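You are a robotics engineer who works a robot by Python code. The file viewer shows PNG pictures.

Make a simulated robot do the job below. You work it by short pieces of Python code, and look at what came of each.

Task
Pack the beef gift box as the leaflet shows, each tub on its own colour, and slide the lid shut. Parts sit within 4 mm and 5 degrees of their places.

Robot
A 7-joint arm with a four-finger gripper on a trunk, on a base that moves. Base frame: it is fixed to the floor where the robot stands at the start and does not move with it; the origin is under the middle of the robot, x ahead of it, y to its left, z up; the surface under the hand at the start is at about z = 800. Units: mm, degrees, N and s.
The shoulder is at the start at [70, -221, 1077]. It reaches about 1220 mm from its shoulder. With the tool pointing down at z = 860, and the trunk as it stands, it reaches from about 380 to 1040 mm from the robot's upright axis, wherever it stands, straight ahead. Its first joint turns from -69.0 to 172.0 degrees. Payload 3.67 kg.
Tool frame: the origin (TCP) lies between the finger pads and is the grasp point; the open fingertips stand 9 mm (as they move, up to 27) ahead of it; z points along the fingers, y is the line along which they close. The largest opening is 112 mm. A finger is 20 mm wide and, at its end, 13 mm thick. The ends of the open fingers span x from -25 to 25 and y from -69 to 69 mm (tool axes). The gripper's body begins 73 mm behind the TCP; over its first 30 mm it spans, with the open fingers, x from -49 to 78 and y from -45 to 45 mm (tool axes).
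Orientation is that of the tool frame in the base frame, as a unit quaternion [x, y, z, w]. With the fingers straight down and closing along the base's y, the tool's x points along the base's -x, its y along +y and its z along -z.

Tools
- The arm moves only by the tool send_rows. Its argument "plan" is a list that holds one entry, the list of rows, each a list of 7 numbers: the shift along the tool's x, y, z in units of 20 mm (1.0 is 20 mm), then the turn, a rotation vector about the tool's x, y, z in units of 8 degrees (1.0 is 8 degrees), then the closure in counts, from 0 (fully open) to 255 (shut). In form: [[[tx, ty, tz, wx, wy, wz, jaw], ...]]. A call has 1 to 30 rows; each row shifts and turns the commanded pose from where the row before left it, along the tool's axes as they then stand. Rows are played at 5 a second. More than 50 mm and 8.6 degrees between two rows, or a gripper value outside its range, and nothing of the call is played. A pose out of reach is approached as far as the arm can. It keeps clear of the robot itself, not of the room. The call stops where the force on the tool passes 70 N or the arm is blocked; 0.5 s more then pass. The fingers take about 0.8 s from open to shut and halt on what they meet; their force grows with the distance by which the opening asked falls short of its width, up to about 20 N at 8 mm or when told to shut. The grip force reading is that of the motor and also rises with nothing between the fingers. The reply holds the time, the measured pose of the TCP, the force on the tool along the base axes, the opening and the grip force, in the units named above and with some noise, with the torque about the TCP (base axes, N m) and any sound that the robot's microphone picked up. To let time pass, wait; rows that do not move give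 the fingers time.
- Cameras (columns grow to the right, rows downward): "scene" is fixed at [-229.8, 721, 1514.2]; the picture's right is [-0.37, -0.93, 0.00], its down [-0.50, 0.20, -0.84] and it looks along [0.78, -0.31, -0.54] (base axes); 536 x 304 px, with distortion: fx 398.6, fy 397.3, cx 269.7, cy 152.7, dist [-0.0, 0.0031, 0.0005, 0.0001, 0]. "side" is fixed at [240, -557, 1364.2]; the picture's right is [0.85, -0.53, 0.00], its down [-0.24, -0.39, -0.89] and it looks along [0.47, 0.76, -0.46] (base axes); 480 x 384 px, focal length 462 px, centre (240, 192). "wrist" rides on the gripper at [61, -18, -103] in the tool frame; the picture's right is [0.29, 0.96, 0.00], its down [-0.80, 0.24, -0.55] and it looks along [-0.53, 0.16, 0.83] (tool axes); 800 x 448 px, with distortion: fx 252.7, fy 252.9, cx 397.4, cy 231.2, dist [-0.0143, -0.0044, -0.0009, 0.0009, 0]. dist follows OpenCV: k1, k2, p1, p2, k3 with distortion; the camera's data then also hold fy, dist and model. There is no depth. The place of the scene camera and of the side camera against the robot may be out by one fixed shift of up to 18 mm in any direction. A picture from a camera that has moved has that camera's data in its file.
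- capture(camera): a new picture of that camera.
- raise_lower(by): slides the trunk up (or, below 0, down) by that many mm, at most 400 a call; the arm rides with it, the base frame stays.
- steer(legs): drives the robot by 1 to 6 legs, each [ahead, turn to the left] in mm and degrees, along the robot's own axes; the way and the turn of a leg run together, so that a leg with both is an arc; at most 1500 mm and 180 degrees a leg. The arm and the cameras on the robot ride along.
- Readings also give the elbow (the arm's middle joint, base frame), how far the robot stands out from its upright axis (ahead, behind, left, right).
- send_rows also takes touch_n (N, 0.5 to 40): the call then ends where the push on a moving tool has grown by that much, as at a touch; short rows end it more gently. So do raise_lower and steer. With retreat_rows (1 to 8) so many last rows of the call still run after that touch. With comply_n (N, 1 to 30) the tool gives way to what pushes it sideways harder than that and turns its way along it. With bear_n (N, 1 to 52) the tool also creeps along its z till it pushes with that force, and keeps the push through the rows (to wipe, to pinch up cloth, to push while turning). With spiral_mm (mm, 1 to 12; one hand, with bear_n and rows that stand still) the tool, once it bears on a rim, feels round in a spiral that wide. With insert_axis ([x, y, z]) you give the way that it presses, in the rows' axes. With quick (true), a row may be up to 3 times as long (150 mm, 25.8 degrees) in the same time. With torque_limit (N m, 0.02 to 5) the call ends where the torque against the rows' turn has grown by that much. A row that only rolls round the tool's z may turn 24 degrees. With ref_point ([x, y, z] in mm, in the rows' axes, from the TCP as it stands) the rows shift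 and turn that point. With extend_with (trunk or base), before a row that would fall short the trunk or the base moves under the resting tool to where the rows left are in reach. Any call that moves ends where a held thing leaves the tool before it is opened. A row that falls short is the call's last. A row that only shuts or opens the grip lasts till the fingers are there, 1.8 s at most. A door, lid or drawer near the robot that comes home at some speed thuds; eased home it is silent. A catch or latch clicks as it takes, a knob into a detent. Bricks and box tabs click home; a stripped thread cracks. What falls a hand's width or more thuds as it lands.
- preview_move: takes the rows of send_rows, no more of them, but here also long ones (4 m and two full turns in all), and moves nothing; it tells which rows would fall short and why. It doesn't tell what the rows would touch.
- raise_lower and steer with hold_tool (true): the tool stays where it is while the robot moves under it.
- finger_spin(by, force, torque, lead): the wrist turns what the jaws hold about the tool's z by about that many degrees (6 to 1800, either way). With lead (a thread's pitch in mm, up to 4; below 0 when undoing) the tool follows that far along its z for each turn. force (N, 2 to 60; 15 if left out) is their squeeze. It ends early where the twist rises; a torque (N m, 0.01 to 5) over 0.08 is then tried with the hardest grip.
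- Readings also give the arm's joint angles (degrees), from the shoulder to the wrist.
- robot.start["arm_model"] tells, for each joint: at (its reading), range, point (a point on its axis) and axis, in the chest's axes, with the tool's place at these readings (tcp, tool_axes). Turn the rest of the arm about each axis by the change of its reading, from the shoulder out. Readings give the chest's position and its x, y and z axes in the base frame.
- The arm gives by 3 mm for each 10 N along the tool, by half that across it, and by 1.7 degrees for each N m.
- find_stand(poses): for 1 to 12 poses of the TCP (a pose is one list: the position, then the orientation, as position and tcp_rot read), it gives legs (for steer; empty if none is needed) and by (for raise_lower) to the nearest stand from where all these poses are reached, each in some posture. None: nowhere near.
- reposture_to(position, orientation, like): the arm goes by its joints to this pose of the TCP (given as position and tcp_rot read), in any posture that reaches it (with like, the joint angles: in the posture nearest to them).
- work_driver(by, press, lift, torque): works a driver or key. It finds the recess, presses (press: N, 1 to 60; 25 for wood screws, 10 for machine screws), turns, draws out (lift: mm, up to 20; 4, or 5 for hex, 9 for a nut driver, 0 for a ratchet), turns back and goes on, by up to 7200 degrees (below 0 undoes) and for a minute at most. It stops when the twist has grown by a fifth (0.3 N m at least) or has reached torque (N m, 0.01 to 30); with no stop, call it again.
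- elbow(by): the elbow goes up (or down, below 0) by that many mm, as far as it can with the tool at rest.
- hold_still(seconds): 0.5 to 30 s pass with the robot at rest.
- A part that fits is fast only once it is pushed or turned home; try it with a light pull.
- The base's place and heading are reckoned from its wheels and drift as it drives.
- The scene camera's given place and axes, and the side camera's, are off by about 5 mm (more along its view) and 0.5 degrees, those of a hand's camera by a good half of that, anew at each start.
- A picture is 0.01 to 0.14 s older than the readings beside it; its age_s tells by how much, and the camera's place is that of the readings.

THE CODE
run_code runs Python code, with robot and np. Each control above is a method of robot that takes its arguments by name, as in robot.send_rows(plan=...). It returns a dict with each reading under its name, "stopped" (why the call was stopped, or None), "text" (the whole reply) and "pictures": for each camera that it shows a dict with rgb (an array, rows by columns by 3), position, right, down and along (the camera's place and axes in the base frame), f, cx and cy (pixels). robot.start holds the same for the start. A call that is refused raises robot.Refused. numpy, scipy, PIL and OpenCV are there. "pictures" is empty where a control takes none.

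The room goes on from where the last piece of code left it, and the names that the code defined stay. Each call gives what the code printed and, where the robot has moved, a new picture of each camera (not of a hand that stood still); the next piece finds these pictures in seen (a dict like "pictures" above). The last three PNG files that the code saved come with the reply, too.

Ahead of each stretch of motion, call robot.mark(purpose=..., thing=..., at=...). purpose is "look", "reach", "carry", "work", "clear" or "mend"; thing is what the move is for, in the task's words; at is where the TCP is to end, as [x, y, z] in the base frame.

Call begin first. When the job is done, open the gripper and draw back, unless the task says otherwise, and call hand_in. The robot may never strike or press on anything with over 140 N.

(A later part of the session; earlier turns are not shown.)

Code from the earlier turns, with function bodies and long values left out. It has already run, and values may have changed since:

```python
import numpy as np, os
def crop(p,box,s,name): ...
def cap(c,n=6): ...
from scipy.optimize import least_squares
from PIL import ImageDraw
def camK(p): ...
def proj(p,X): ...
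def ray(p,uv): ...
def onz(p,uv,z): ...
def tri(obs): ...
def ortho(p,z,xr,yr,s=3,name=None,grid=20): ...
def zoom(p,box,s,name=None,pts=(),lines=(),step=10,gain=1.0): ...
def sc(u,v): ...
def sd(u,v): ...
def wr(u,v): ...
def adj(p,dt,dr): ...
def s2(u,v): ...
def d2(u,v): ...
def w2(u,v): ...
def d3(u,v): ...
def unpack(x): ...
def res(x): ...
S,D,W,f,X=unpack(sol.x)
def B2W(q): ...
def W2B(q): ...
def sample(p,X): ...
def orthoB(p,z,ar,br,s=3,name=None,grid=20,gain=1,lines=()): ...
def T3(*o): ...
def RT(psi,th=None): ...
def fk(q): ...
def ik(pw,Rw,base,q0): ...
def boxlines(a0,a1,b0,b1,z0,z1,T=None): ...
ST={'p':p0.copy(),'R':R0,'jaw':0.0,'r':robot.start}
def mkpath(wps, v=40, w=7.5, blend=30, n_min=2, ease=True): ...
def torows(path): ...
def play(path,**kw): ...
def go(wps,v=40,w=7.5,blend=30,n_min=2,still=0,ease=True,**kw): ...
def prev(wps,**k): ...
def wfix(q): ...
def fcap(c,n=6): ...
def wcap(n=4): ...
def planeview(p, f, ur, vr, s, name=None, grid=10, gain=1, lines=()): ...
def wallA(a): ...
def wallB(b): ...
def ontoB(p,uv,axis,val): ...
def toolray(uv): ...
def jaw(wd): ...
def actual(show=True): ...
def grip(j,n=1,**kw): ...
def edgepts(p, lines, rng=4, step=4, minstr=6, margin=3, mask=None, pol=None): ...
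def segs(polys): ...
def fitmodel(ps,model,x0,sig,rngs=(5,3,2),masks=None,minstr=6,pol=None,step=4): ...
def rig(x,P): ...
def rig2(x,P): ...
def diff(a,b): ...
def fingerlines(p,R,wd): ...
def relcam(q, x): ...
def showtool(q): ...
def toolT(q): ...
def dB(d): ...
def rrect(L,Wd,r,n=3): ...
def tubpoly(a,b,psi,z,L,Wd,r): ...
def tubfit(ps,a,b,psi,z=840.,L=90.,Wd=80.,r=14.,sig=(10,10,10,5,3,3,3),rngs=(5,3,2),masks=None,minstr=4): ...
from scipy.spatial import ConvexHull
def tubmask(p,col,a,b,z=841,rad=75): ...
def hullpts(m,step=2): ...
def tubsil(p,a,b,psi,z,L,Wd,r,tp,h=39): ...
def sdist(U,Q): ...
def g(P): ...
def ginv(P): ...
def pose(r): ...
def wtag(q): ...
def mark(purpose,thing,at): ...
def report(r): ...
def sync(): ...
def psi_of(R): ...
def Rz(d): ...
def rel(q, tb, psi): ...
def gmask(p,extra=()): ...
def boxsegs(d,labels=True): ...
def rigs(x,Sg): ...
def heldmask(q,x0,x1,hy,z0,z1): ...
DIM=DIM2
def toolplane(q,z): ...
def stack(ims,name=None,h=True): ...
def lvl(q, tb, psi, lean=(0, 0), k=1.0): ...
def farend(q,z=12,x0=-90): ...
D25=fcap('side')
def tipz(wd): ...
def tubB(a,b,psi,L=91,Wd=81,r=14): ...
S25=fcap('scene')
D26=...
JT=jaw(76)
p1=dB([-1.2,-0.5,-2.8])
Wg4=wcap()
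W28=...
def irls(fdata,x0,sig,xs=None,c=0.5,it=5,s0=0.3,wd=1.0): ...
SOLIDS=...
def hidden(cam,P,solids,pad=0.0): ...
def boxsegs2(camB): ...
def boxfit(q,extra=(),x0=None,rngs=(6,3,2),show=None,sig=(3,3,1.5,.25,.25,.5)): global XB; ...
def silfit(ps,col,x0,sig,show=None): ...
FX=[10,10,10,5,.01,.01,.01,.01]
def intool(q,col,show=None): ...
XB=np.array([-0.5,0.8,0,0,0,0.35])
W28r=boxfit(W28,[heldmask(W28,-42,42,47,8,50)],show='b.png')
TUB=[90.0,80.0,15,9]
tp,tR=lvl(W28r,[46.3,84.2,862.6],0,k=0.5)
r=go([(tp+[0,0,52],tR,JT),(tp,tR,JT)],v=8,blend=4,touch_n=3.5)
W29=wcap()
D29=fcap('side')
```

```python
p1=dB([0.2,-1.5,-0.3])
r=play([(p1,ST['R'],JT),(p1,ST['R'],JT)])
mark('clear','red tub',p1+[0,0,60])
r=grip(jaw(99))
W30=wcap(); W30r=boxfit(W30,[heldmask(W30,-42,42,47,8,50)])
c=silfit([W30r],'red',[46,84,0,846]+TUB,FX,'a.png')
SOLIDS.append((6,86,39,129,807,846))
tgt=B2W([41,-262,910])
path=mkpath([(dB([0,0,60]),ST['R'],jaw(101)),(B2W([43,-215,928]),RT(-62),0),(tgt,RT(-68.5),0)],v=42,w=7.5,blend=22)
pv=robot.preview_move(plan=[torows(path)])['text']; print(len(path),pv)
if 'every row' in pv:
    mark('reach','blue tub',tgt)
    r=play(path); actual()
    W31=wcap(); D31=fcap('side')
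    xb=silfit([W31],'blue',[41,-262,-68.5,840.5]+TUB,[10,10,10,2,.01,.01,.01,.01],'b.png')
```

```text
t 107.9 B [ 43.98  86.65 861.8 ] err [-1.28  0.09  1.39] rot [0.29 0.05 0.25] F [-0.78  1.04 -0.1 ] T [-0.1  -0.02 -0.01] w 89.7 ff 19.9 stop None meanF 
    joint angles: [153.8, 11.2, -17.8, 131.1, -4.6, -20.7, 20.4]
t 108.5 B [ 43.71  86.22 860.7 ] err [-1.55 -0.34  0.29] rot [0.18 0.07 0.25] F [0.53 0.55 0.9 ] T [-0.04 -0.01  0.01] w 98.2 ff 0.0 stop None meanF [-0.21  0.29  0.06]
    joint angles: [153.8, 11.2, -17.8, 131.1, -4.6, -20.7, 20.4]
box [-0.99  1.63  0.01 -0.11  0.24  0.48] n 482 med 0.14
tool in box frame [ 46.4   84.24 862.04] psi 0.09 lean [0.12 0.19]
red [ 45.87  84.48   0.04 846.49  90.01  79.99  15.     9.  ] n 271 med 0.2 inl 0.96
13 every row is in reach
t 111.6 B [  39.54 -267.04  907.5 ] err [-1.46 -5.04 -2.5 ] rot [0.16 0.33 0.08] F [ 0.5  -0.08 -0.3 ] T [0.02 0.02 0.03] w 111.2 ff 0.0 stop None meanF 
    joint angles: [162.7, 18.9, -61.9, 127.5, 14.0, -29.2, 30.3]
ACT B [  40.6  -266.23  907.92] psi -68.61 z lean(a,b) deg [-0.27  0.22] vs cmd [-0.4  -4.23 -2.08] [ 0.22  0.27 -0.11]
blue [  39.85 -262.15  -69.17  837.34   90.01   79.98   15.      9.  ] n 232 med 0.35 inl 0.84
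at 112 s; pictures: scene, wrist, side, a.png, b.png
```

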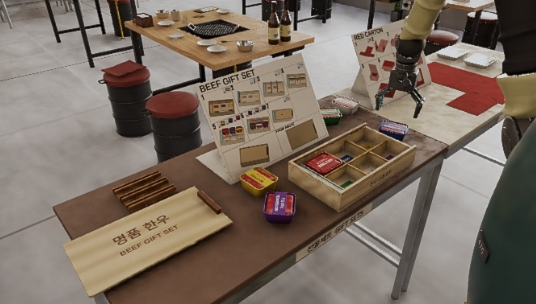

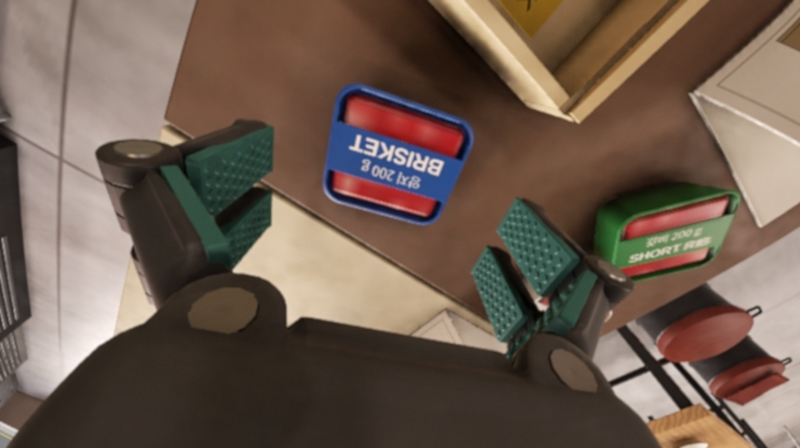

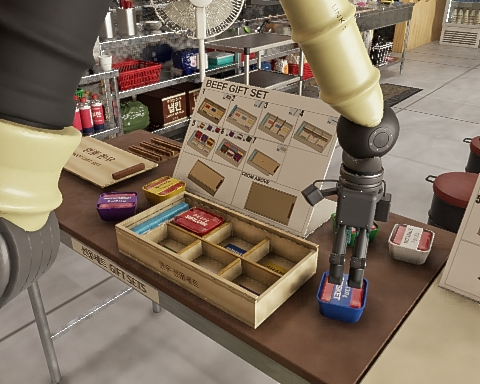

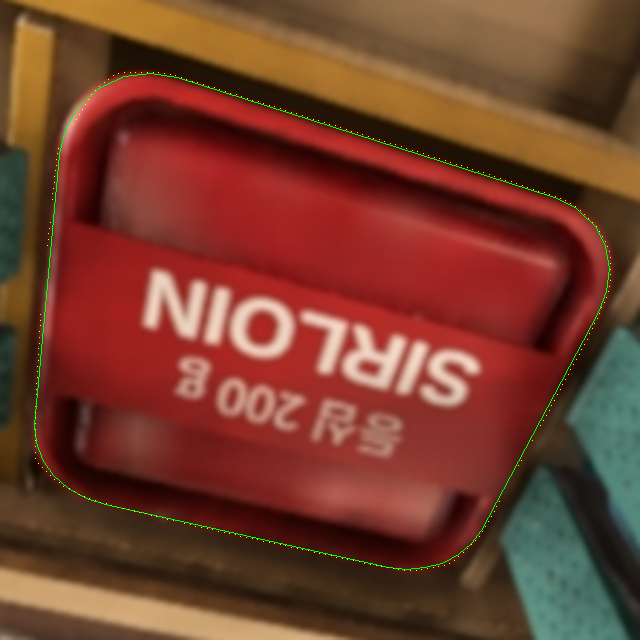

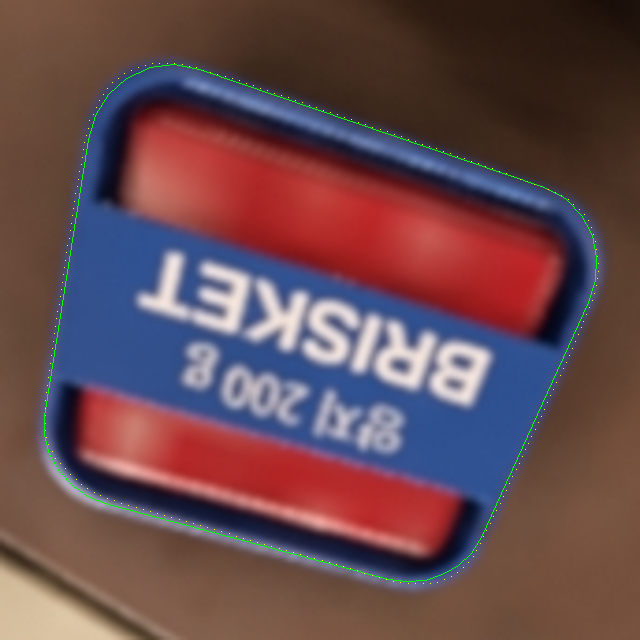

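```python
def tubpose(q,col,a,b,psi,show=None): return silfit([q],col,[a,b,psi,840.3]+TUB,[10,10,10,.01,1.5,1.5,.01,.01],show)
def approach(q,x,col,op=105,z=850.5,k=0.35,dxy=(0,0)):
    e=q['tp']-ST['p']; tp=B2W([x[0]+dxy[0],x[1]+dxy[1],z])-k*e-[0,0,.5]; tR=Rz((x[2]-psi_of(ST['R'])+180)%360-180)*ST['R']
    mark('reach',col+' tub',tp)
    r=go([(tp+[0,0,25],tR,jaw(op)),(tp,tR,jaw(op))],v=12,blend=8,touch_n=5); actual()
    q2=wcap(); return q2
xb=tubpose(W31,'blue',40,-262,-69)
W32=approach(W31,xb,'blue')
intool(W32,'blue','a.png')
planeview(W32,toolplane(W32,10.3),(-50,50),(-60,60),6,'b.png',grid=10)
```

```text
blue [  39.15 -260.89  -69.41  840.3    88.9    77.43   15.      9.  ] n 232 med 0.17 inl 0.94
t 114.4 B [  39.49 -260.08  847.3 ] err [ 0.19 -0.67 -3.43] rot [0.24 0.57 0.02] F [-0.57 -0.1   0.7 ] T [-0.01  0.04  0.02] w 104.5 ff 0.0 stop None meanF 
    joint angles: [159.6, 24.4, -59.1, 128.2, 15.5, -22.2, 30.6]
ACT B [  39.5  -260.26  848.45] psi -69.62 z lean(a,b) deg [-0.52  0.24] vs cmd [ 0.2  -0.85 -2.28] [ 0.23  0.52 -0.21]
blue [  39.86 -261.74  -69.06  837.55   90.03   79.97   14.99    9.  ] n 290 med 0.6 inl 0.73
in tool [-1.59 -0.1  10.88] dpsi 0.56
at 114 s; pictures: scene, wrist, side, a.png, b.png
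```

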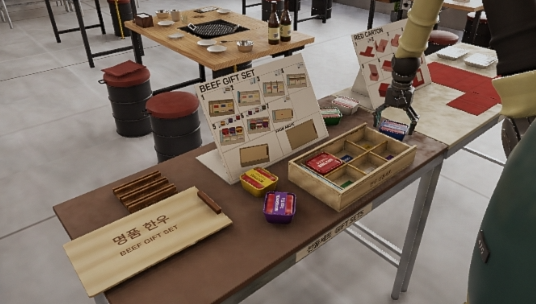

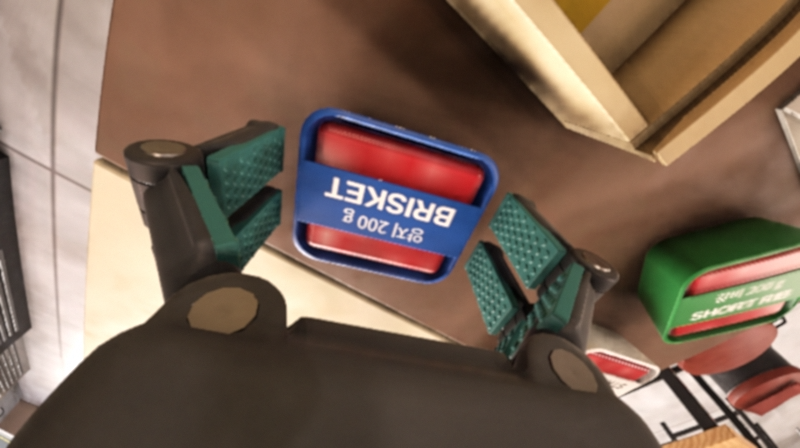

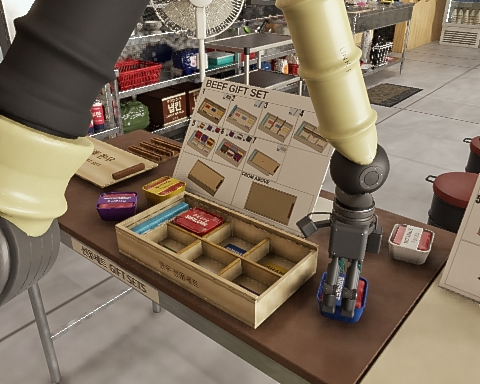

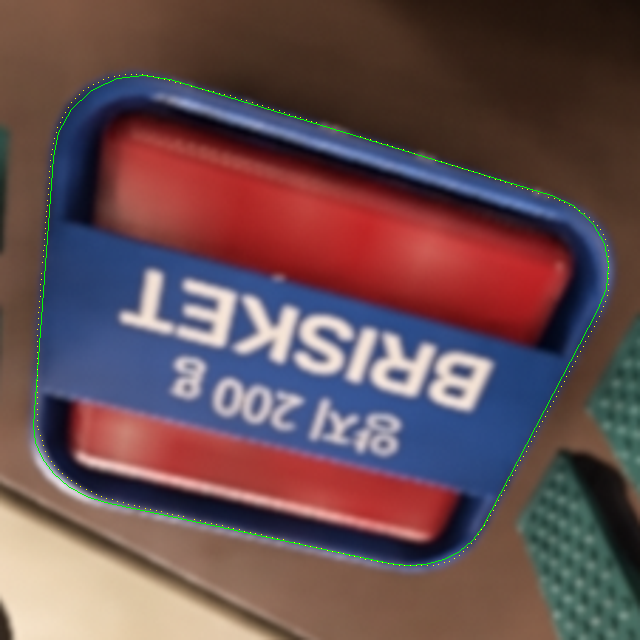

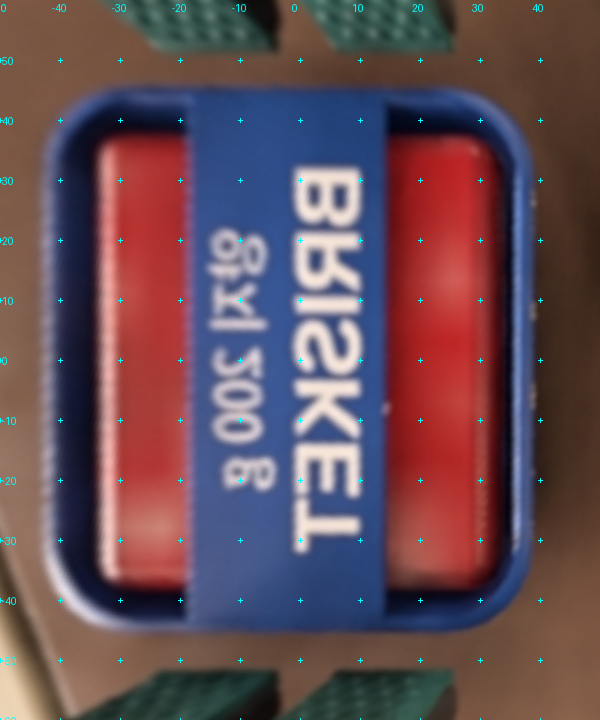

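```python
def closeon(d=(0,0,0),dpsi=0,op=103):
    p1=ST['p']+ST['R'].apply(d); R1=Rz(dpsi)*ST['R']
    return play([(p1,R1,jaw(op)),(p1,R1,jaw(92)),(p1,R1,JT),(p1,R1,JT)])
def held(q): return [heldmask(q,-42,42,47,8,50)]
r=closeon((-0.5,0,-1.5),0.3)
Wg5=wcap(); actual()
if r['width']>84 and r['finger_force']>8:
    tgt=B2W([45.3,-16.5,922])
    mark('carry','blue tub',tgt)
    r=go([(dB([0,0,88]),ST['R'],JT),(B2W([45,-45,936]),RT(-4),JT),(tgt,RT(0.4),JT)],v=32,w=7,blend=22,still=1); actual()
    W33=wcap(); D33=fcap('side')
    W33r=boxfit(W33,held(W33),show='b.png')
    stack([planeview(q,toolplane(q,10.3),(-50,50),(-60,60),6,grid=10) for q in (Wg5,W33)],'c.png')
```

```text
t 116.1 B [  38.34 -261.99  850.5 ] err [-1.13 -2.12 -1.73] rot [0.4  0.08 0.23] F [ 0.3   0.53 -0.7 ] T [-0.04  0.04  0.  ] w 89.7 ff 20.7 stop None meanF [-0.27  0.14  0.77]
    joint angles: [160.3, 24.6, -59.4, 128.4, 15.2, -21.8, 30.0]
ACT B [  39.28 -261.24  850.52] psi -69.01 z lean(a,b) deg [-0.07  0.38] vs cmd [-0.19 -1.37 -1.7 ] [0.38 0.07 0.11]
t 119.7 B [ 45.26 -17.57 919.9 ] err [-0.04 -1.07 -2.1 ] rot [ 0.21 -0.15  0.41] F [-0.39 -1.03 -2.2 ] T [ 0.06 -0.02 -0.03] w 89.7 ff 19.5 stop None meanF 
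    joint angles: [162.0, 9.5, -32.4, 133.0, 4.8, -26.7, -1.0]
ACT B [ 44.74 -18.28 920.26] psi 0.52 z lean(a,b) deg [0.07 0.25] vs cmd [-0.56 -1.78 -1.74] [ 0.25 -0.07  0.12]
box [-1.61  0.34 -0.65  0.02  0.1   0.47] n 418 med 0.2
tool in box frame [ 46.04 -18.98 921.  ] psi 0.05 lean [0.17 0.24]
at 120 s; pictures: scene, wrist, side, b.png, c.png
```

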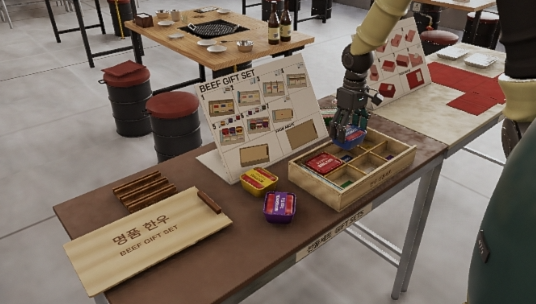

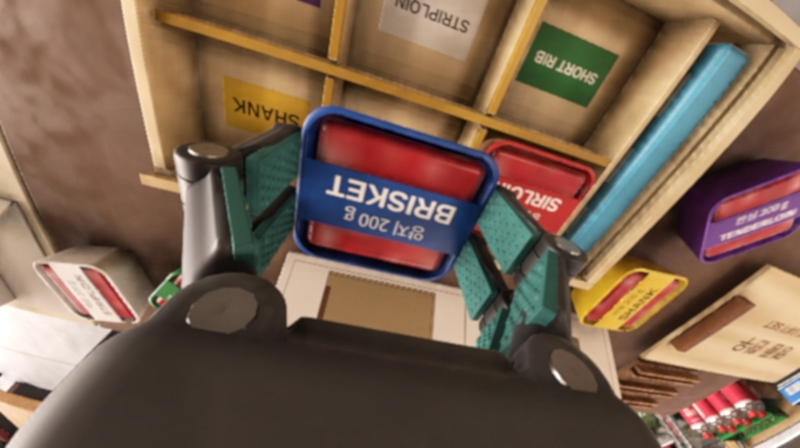

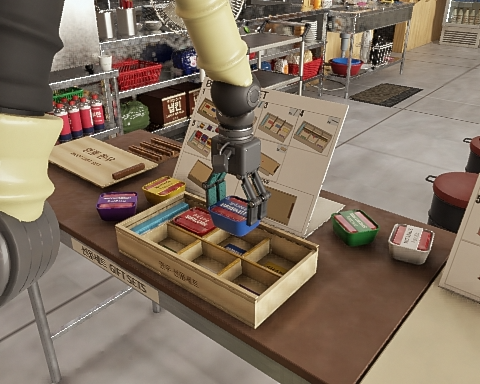

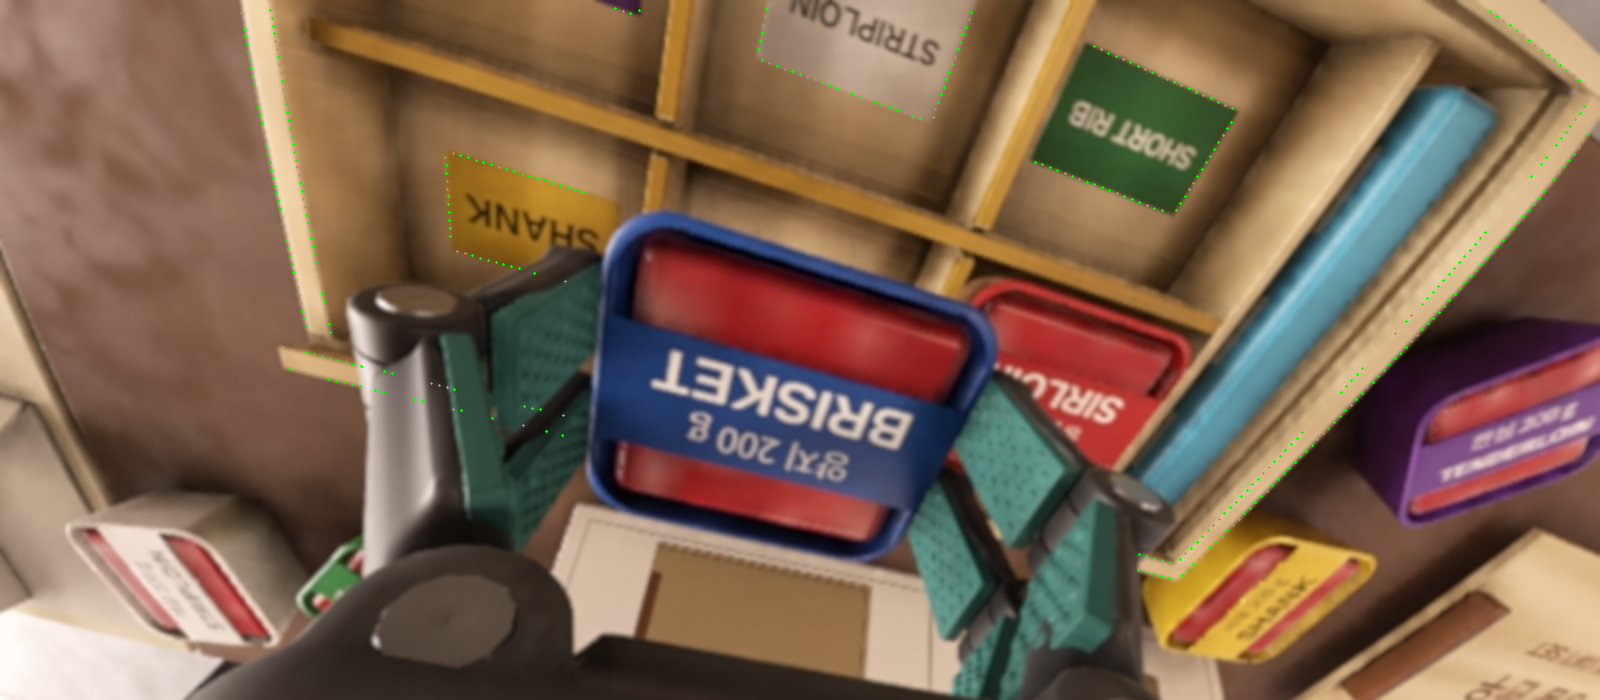

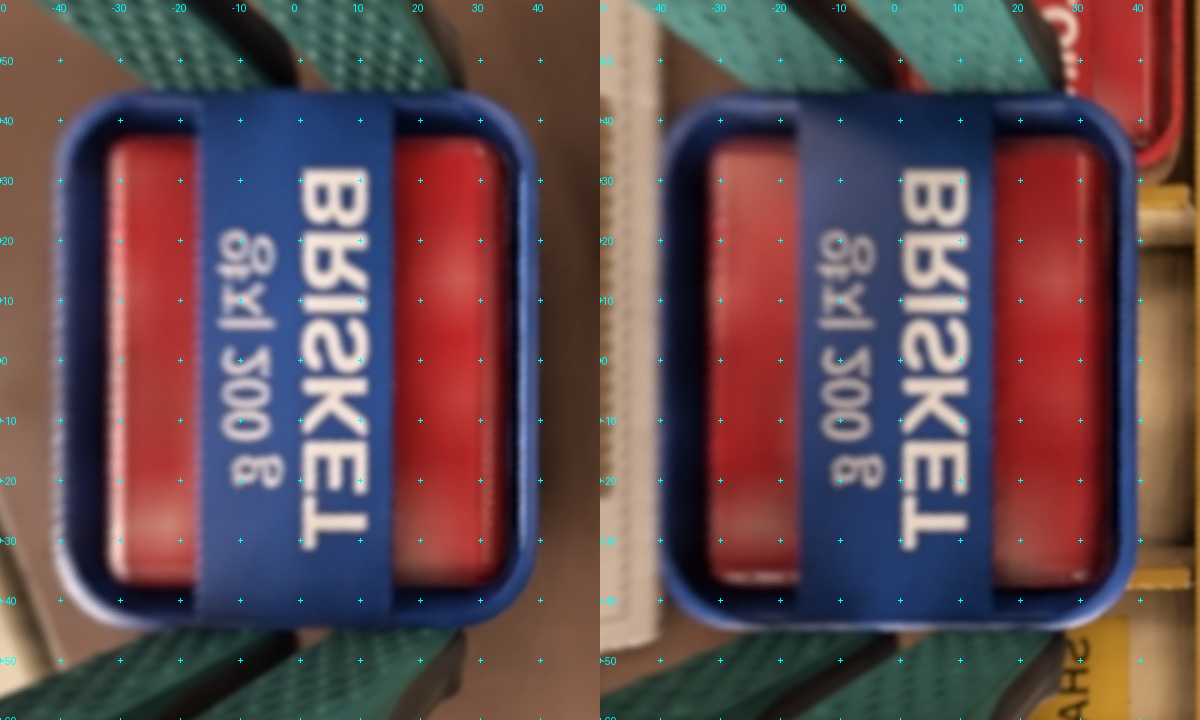

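```python
def lower(qr,tb,psi=0):
    tp,tR=lvl(qr,tb,psi,k=0.5); h=ST['p'][2]-tp[2]
    r=go([(tp+[0,0,h-8],tR,JT),(tp,tR,JT)],v=8,blend=4,touch_n=3.5); actual()
    q=wcap(); return r,boxfit(q,held(q))
mark('carry','blue tub',B2W([45.7,-18.5,865]))
r,W34r=lower(W33r,[45.7,-18.7,865])
```

```text
t 122.6 B [ 44.58 -17.96 863.5 ] err [-0.38 -1.73 -2.5 ] rot [ 0.32 -0.24  0.46] F [ 0.42  0.27 -2.1 ] T [-0.02  0.01  0.02] w 89.7 ff 20.0 stop None meanF 
    joint angles: [156.5, 13.2, -30.9, 133.6, 5.1, -19.6, -1.2]
ACT B [ 45.17 -17.86 865.09] psi 0.63 z lean(a,b) deg [0.09 0.27] vs cmd [ 0.2  -1.63 -0.92] [ 0.39 -0.18  0.28]
box [-0.27  0.44 -0.66  0.01  0.37  0.57] n 564 med 0.2
tool in box frame [ 45.02 -18.74 866.05] psi 0.06 lean [0.47 0.26]
at 123 s; pictures: scene, wrist, side
```

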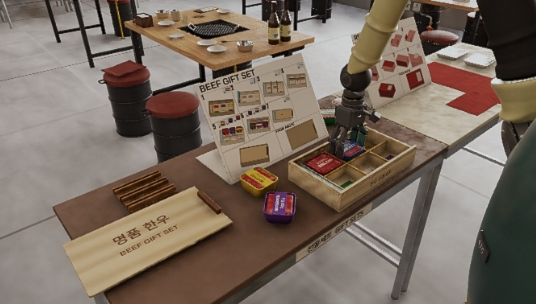

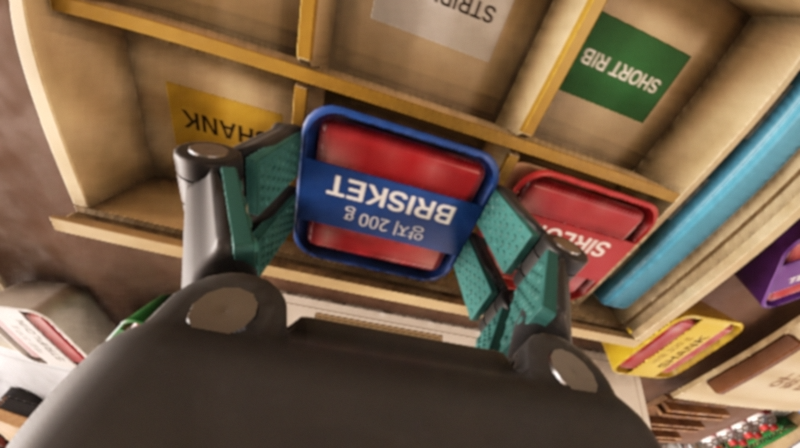

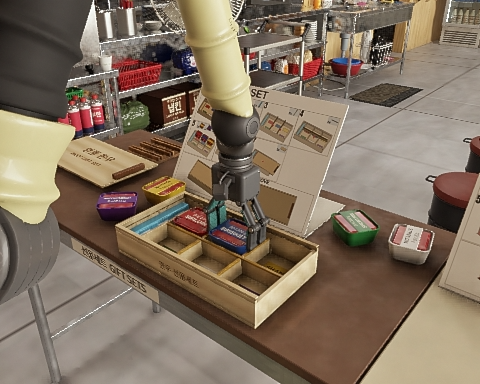

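```python
def release(col,a,b):
    mark('clear',col+' tub',ST['p']+[0,0,60])
    r=grip(jaw(99)); q=wcap(); qr=boxfit(q,held(q))
    if col!='white': silfit([qr],col,[a,b,0,846.5]+TUB,[10,10,10,.01,1.5,1.5,.01,.01])
    SOLIDS.append((a-40,a+40,b-45,b+45,807,846)); return qr
W35r=release('blue',46.2,-18.2)
tgt=B2W([117,273,910])
path=mkpath([(dB([0,0,60]),ST['R'],jaw(101)),(B2W([110,235,928]),RT(-80),jaw(104)),(tgt,RT(-87),jaw(104))],v=42,w=7.5,blend=22)
pv=robot.preview_move(plan=[torows(path)])['text']; print(len(path),pv)
if 'every row' in pv:
    mark('reach','yellow tub',tgt)
    r=play(path); actual()
    W36=wcap(); D36=fcap('side')
    xy=tubpose(W36,'yellow',117,274,-87); xp=tubpose(W36,'purple',-3,303,43.7)
    orthoB(W36,840.3,(-70,200),(210,370),4.5,'a.png',grid=10,lines=[tubB(*xy[:3],90,80),tubB(*xp[:3],90,80)])
```

```text
t 123.4 B [ 44.57 -16.57 863.9 ] err [-0.39 -0.34 -2.1 ] rot [0.18 0.25 0.35] F [ 0.48 -0.71 -0.3 ] T [0.04 0.02 0.  ] w 98.3 ff 0.1 stop None meanF [ 0.08  0.33 -1.41]
    joint angles: [156.4, 13.0, -30.9, 133.5, 5.1, -20.0, -1.1]
box [-0.79  1.77 -0.75 -0.06  0.32  0.51] n 563 med 0.19
tool in box frame [ 44.96 -18.09 866.53] psi 0.08 lean [0.18 0.05]
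blue [ 45.22 -18.56  -0.36 846.5   89.22  79.32  15.     9.  ] n 277 med 0.25 inl 0.87
15 every row is in reach
t 126.8 B [115.47 274.09 909.3 ] err [-1.53  1.09 -0.7 ] rot [ 0.32 -0.05 -0.11] F [ 0.3  -0.33 -0.2 ] T [ 0.01 -0.01  0.  ] w 104.0 ff 0.2 stop None meanF 
    joint angles: [144.5, -12.1, -17.6, 111.2, 31.5, -40.8, 91.8]
ACT B [116.76 274.22 910.87] psi -87.16 z lean(a,b) deg [0.   0.22] vs cmd [-0.24  1.22  0.87] [ 0.22 -0.   -0.16]
yellow [116.73 275.76 -86.76 840.3   91.91  81.13  15.01   9.  ] n 209 med 0.21 inl 0.98
purple [  4.77 313.28  43.19 840.3   90.23  56.24  15.     9.  ] n 154 med 0.16 inl 0.81
at 127 s; pictures: scene, wrist, side, a.png
```

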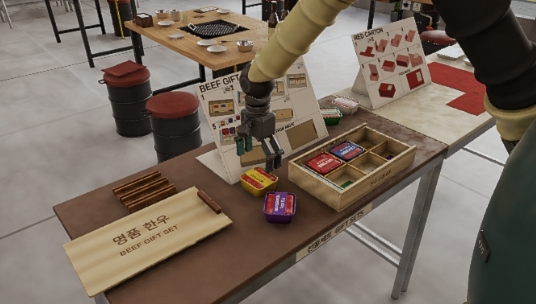

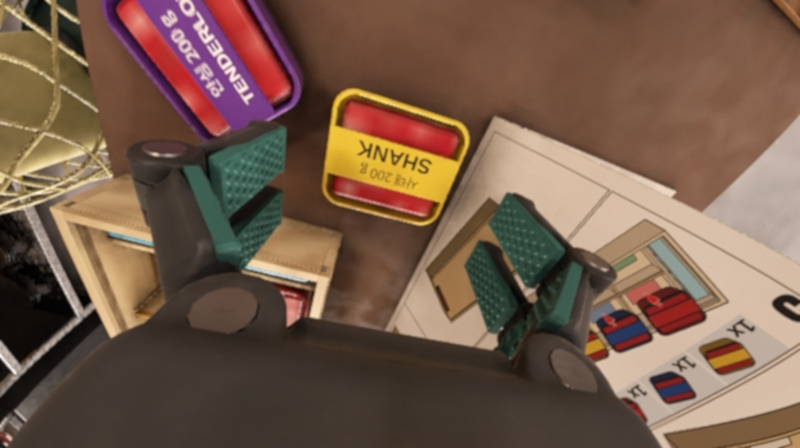

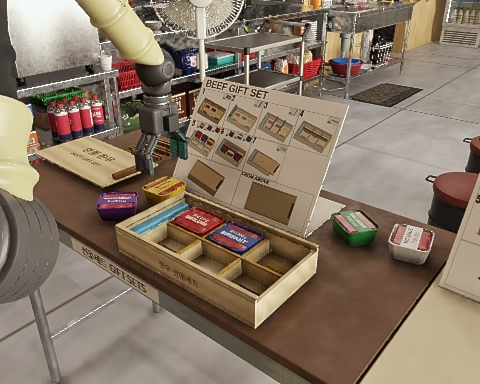

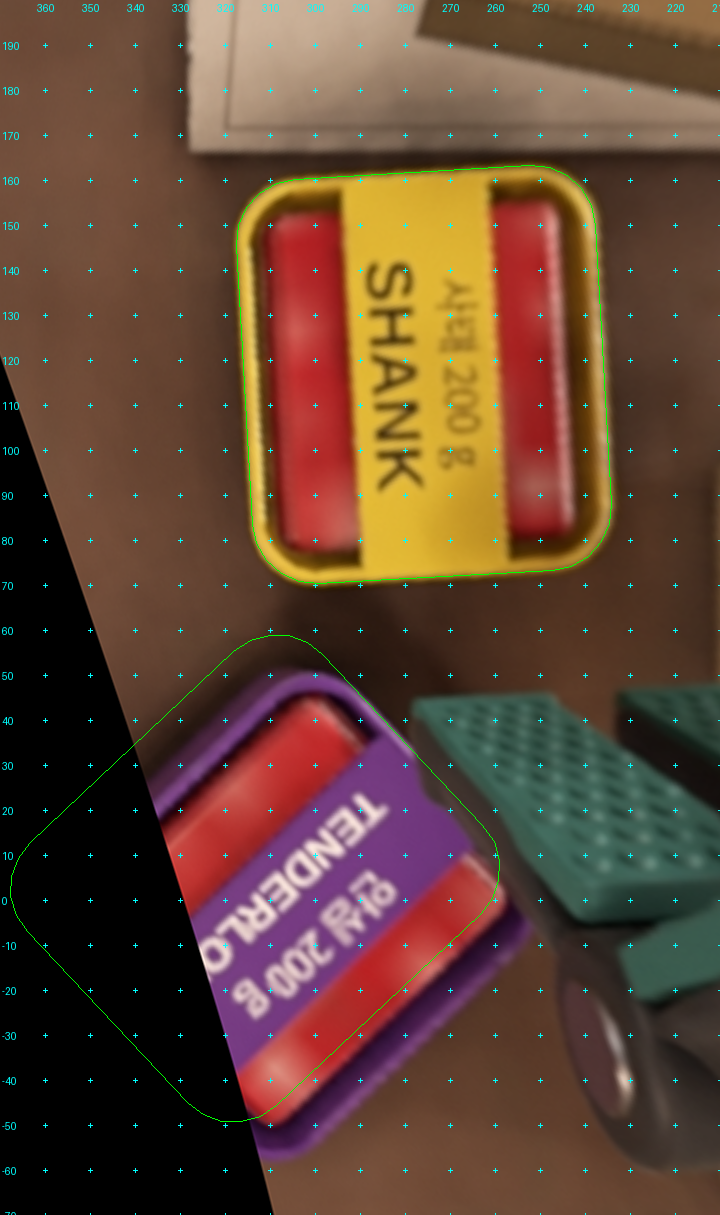

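```python
W37=approach(W36,xy,'yellow',op=98,dxy=(1.0,-1.0),k=0.5)
intool(W37,'yellow')
planeview(W37,toolplane(W37,10.3),(-50,50),(-75,60),6,'b.png',grid=10)
```

```text
t 129.7 B [115.19 275.05 848.5 ] err [-2.66  0.89 -1.07] rot [0.25 0.04 0.13] F [-0.65  1.1   0.5 ] T [ 0.02  0.02 -0.02] w 98.2 ff 0.1 stop None meanF 
    joint angles: [139.6, -10.3, -16.0, 111.4, 33.2, -35.0, 90.1]
ACT B [114.64 273.52 849.79] psi -86.74 z lean(a,b) deg [-0.1   0.26] vs cmd [-3.21 -0.63  0.23] [0.26 0.1  0.02]
yellow [115.05 274.68 -86.79 841.24  90.    80.    15.     9.  ] n 259 med 0.18 inl 0.93
in tool [1.09 0.48 8.56] dpsi -0.05
at 130 s; pictures: scene, wrist, side, b.png
```

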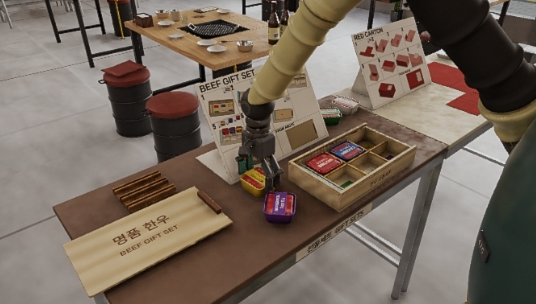

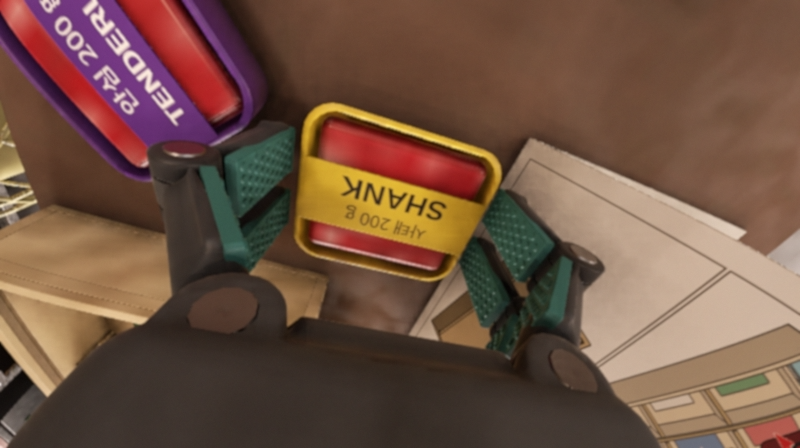

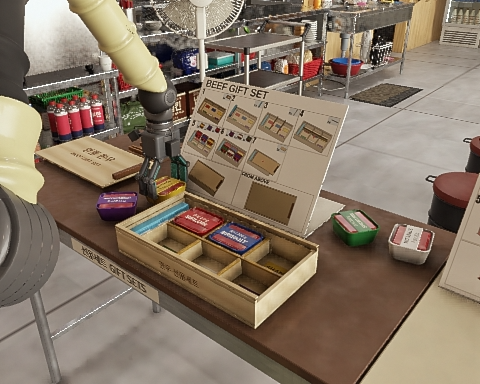

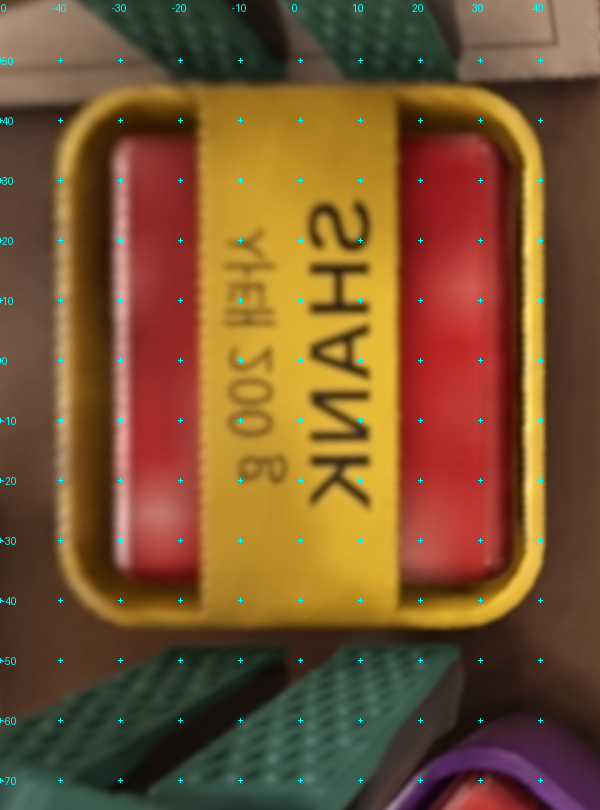

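```python
r=closeon((0.3,0.5,-1.3),0,op=97)
Wg6=wcap(); actual()
if r['width']>84 and r['finger_force']>8:
    tgt=B2W([45.5,-119,922])
    mark('carry','yellow tub',tgt)
    r=go([(dB([0,0,88]),ST['R'],JT),(B2W([48,-85,936]),RT(-4),JT),(tgt,RT(0.2),JT)],v=34,w=7,blend=22,still=1); actual()
    W38=wcap(); D38=fcap('side')
    W38r=boxfit(W38,held(W38),show='b.png'); intool(W38r,'yellow')
    stack([planeview(q,toolplane(q,10.3),(-50,50),(-60,60),6,grid=10) for q in (Wg6,W38)],'c.png')
```

```text
t 131.2 B [116.23 274.12 851.3 ] err [-2.1  -0.36  0.43] rot [0.25 0.04 0.13] F [-0.18  0.39  1.7 ] T [-0.03  0.    0.03] w 90.1 ff 19.7 stop None meanF [-0.19  0.12  0.87]
    joint angles: [139.6, -10.3, -16.0, 111.4, 33.1, -35.2, 90.1]
ACT B [117.5  275.01 850.66] psi -86.65 z lean(a,b) deg [-0.14  0.18] vs cmd [-0.83  0.53 -0.2 ] [0.18 0.14 0.11]
t 135.3 B [  46.01 -122.35  921.8 ] err [ 0.51 -3.35 -0.2 ] rot [0.29 0.3  0.05] F [-0.46 -0.36 -2.  ] T [-0.01 -0.01  0.  ] w 90.1 ff 19.1 stop None meanF 
    joint angles: [169.5, 18.8, -42.4, 132.0, -12.8, -28.3, 3.4]
ACT B [  47.86 -121.71  920.77] psi 0.07 z lean(a,b) deg [-0.38  0.23] vs cmd [ 2.36 -2.71 -1.23] [ 0.23  0.38 -0.12]
box [-0.45  0.82 -1.22 -0.14 -0.    0.44] n 305 med 0.19
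tool in box frame [  47.38 -123.12  921.7 ] psi -0.37 lean [-0.38  0.37]
yellow [  46.3  -123.18   -0.71  911.67   90.     80.     15.      9.  ] n 133 med 0.36 inl 0.78
in tool [ 1.01 -0.14 10.04] dpsi -0.34
at 135 s; pictures: scene, wrist, side, b.png, c.png
```

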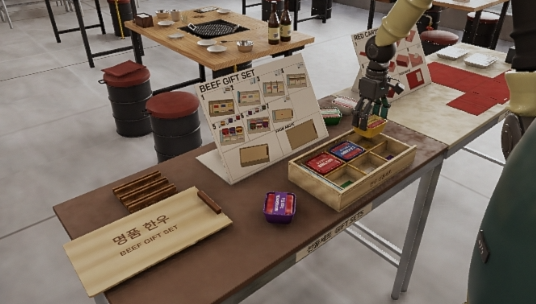

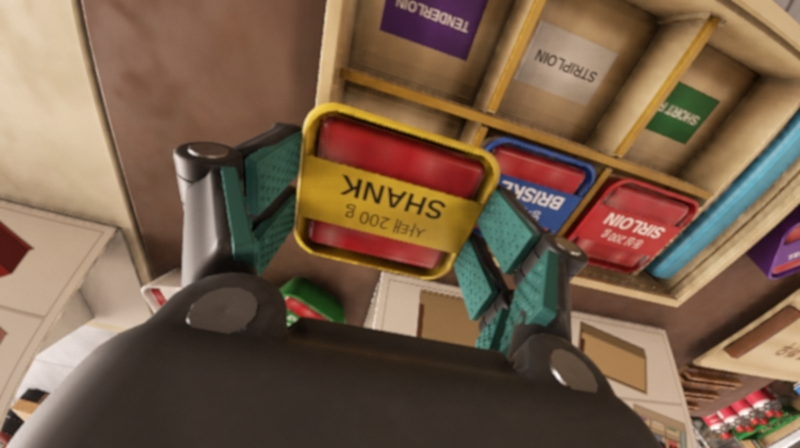

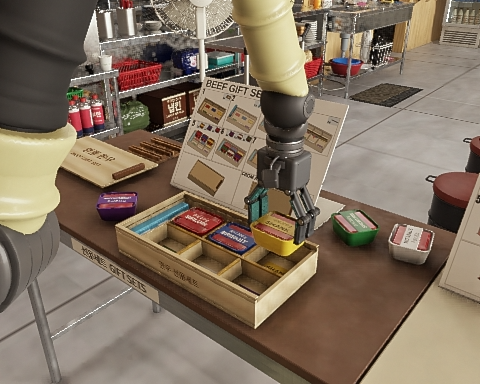

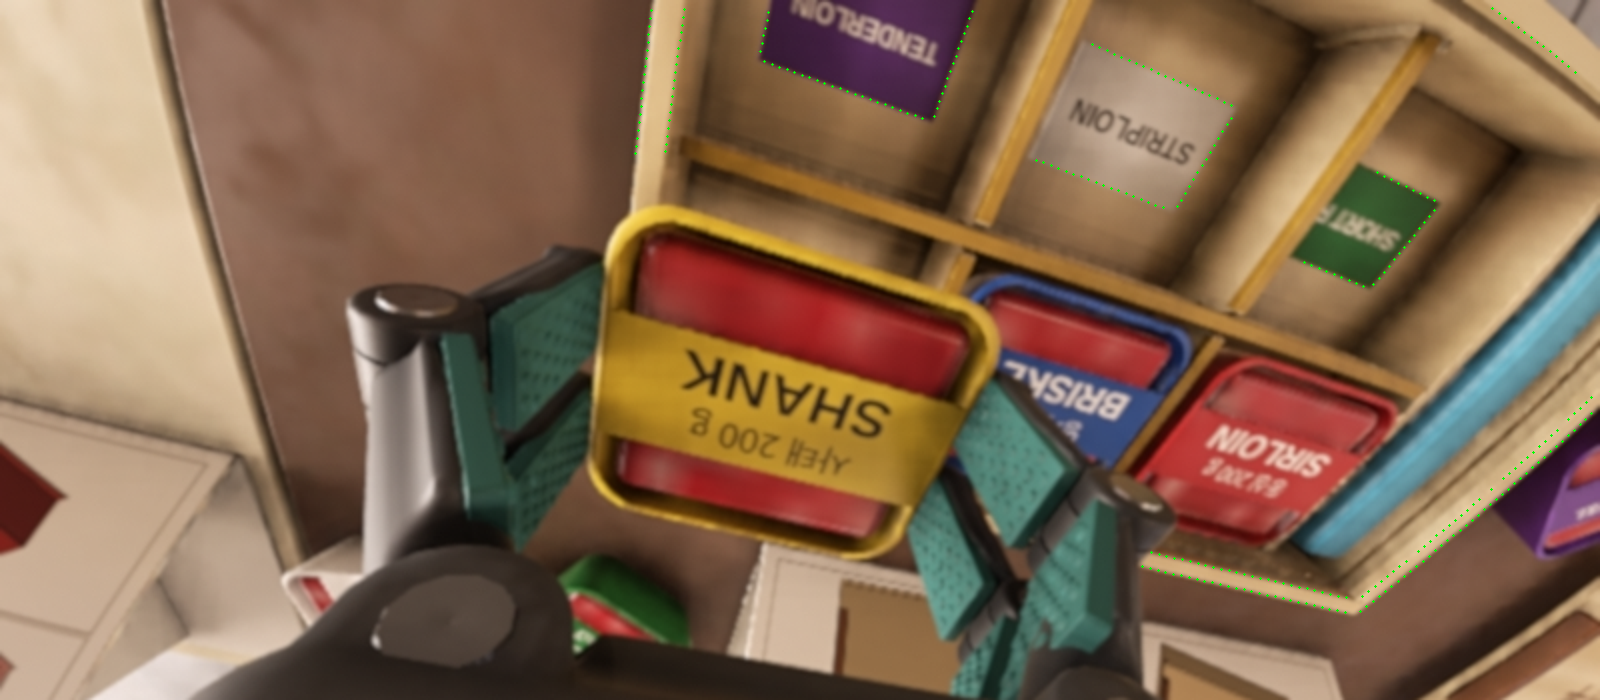

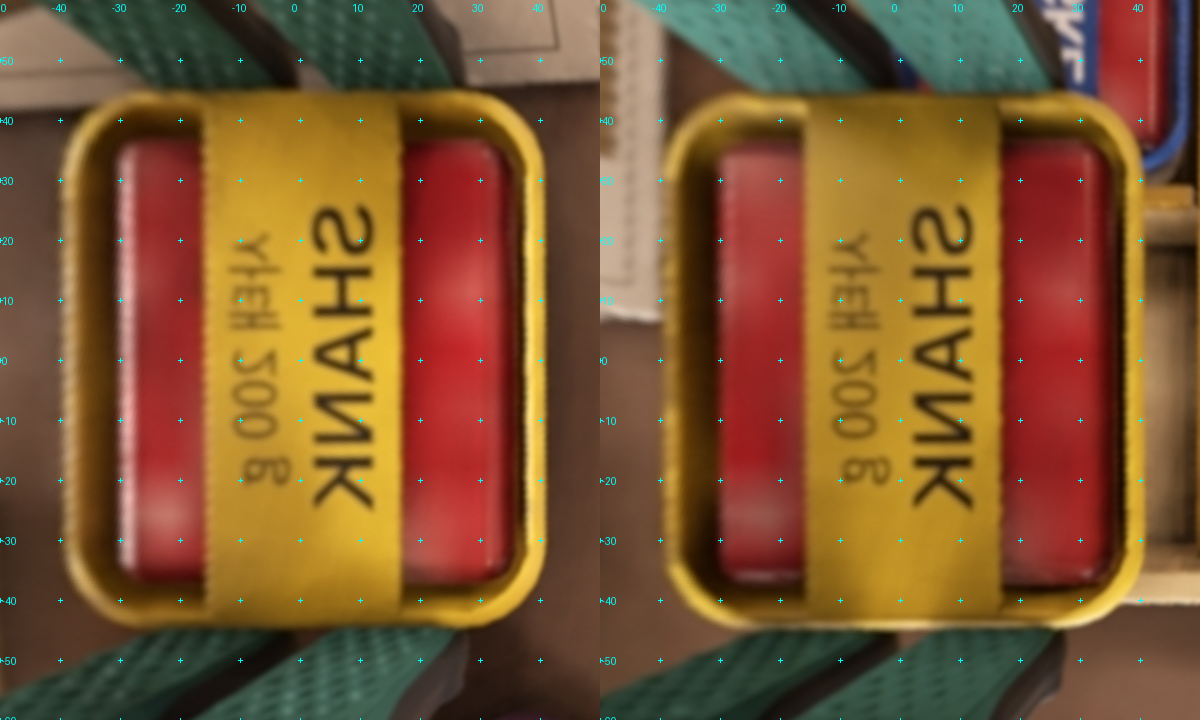

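```python
mark('carry','yellow tub',B2W([47.1,-121,871.4]))
r,W39r=lower(W38r,[47.1,-121.7,871.4])
```

```text
t 138.2 B [  44.3  -118.93  871.1 ] err [-0.91 -1.34 -0.6 ] rot [0.39 0.04 0.02] F [ 0.11  0.28 -1.6 ] T [-0.04 -0.   -0.03] w 90.1 ff 19.9 stop stopped in row 8: the force on the tool changed by as much as was asked; the commanded pose now lies on the row's line, as far along as the tool got meanF 
    joint angles: [164.1, 21.5, -41.4, 133.2, -13.3, -21.2, 3.7] | stopped in row 8: the force on the tool changed by as much as was asked; the commanded pose now lies on the row's line, as far along as the tool got
ACT B [  45.03 -119.36  872.26] psi 0.55 z lean(a,b) deg [0.13 0.09] vs cmd [ 0.73 -0.43  1.16] [-0.11  0.03 -0.03]
box [-0.58  0.48 -0.14  0.   -0.11  0.44] n 373 med 0.12
tool in box frame [  44.78 -120.18  872.33] psi 0.12 lean [0.02 0.09]
at 138 s; pictures: scene, wrist, side
```

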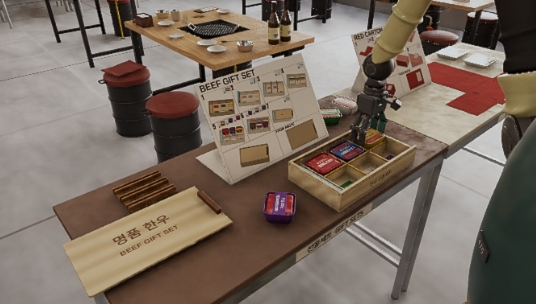

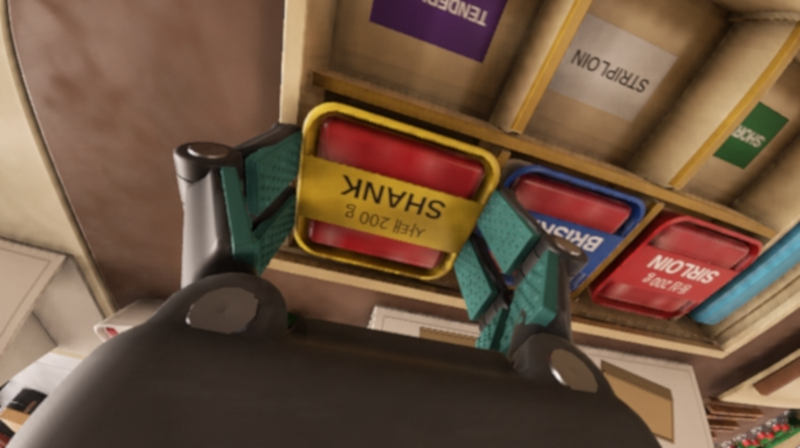

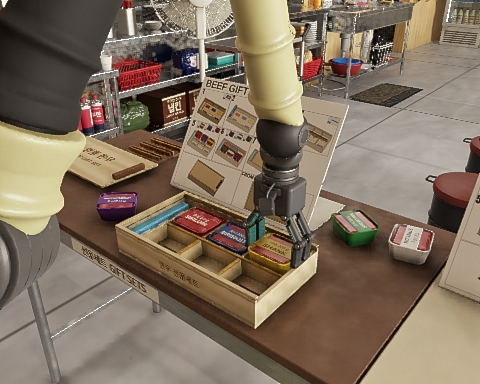

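```python
p1=dB([2.2,-0.5,0.2])
r=play([(dB([1.2,-0.3,0.2]),ST['R'],JT),(p1,ST['R'],JT),(p1,ST['R'],JT)])
W40r=release('yellow',46.2,-120.9)
sync()
tgt=B2W([262,-171,912])
path=mkpath([(dB([0,0,55]),Rz(4)*ST['R'],jaw(101)),(B2W([150,-190,940]),RT(75),jaw(104)),(B2W([255,-178,930]),RT(140),jaw(104)),(tgt,RT(148),jaw(104))],v=42,w=7.8,blend=22)
pv=robot.preview_move(plan=[torows(path)])['text']; print(len(path),pv)
# the leaflet's right edge
print(ontoB(W31,(690,94),2,803),ontoB(W31,(757,227),2,803))
print(W2B(tri([(S,(190+997/9,50+27/9)),(D25,(347.5,98.5))])[0]))
stack([zoom(D26,(290,80,380,250),5),zoom(S25,(280,40,370,150),7.7)],'a.png')
```

```text
t 139.0 B [  45.38 -118.91  870.6 ] err [-1.12  0.52 -0.7 ] rot [-0.11  0.02 -0.  ] F [ 0.21 -0.29 -2.6 ] T [-0.02  0.02 -0.02] w 90.1 ff 19.8 stop None meanF 
    joint angles: [164.0, 21.6, -41.4, 132.9, -13.2, -21.4, 3.7]
t 139.6 B [  45.02 -118.45  870.2 ] err [-1.49  0.98 -1.1 ] rot [-0.11  0.02 -0.  ] F [-0.28 -0.75  0.7 ] T [ 0.   -0.02  0.02] w 98.6 ff 0.0 stop None meanF [ 0.17  0.33 -0.92]
    joint angles: [163.9, 21.6, -41.4, 132.9, -13.2, -21.3, 3.7]
box [ 0.4   0.97 -0.75 -0.06 -0.07  0.38] n 369 med 0.12
tool in box frame [  46.49 -120.33  871.75] psi 0.11 lean [0.01 0.05]
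yellow [  42.54 -120.23    0.52  846.5    91.79   89.16   15.      9.  ] n 235 med 0.32 inl 0.75
22 every row is in reach
[184.42 -96.06 803.  ] [371.13 -96.68 803.  ]
[ 328.71  -88.23 1072.9 ]
at 140 s; pictures: scene, wrist, side, a.png
```

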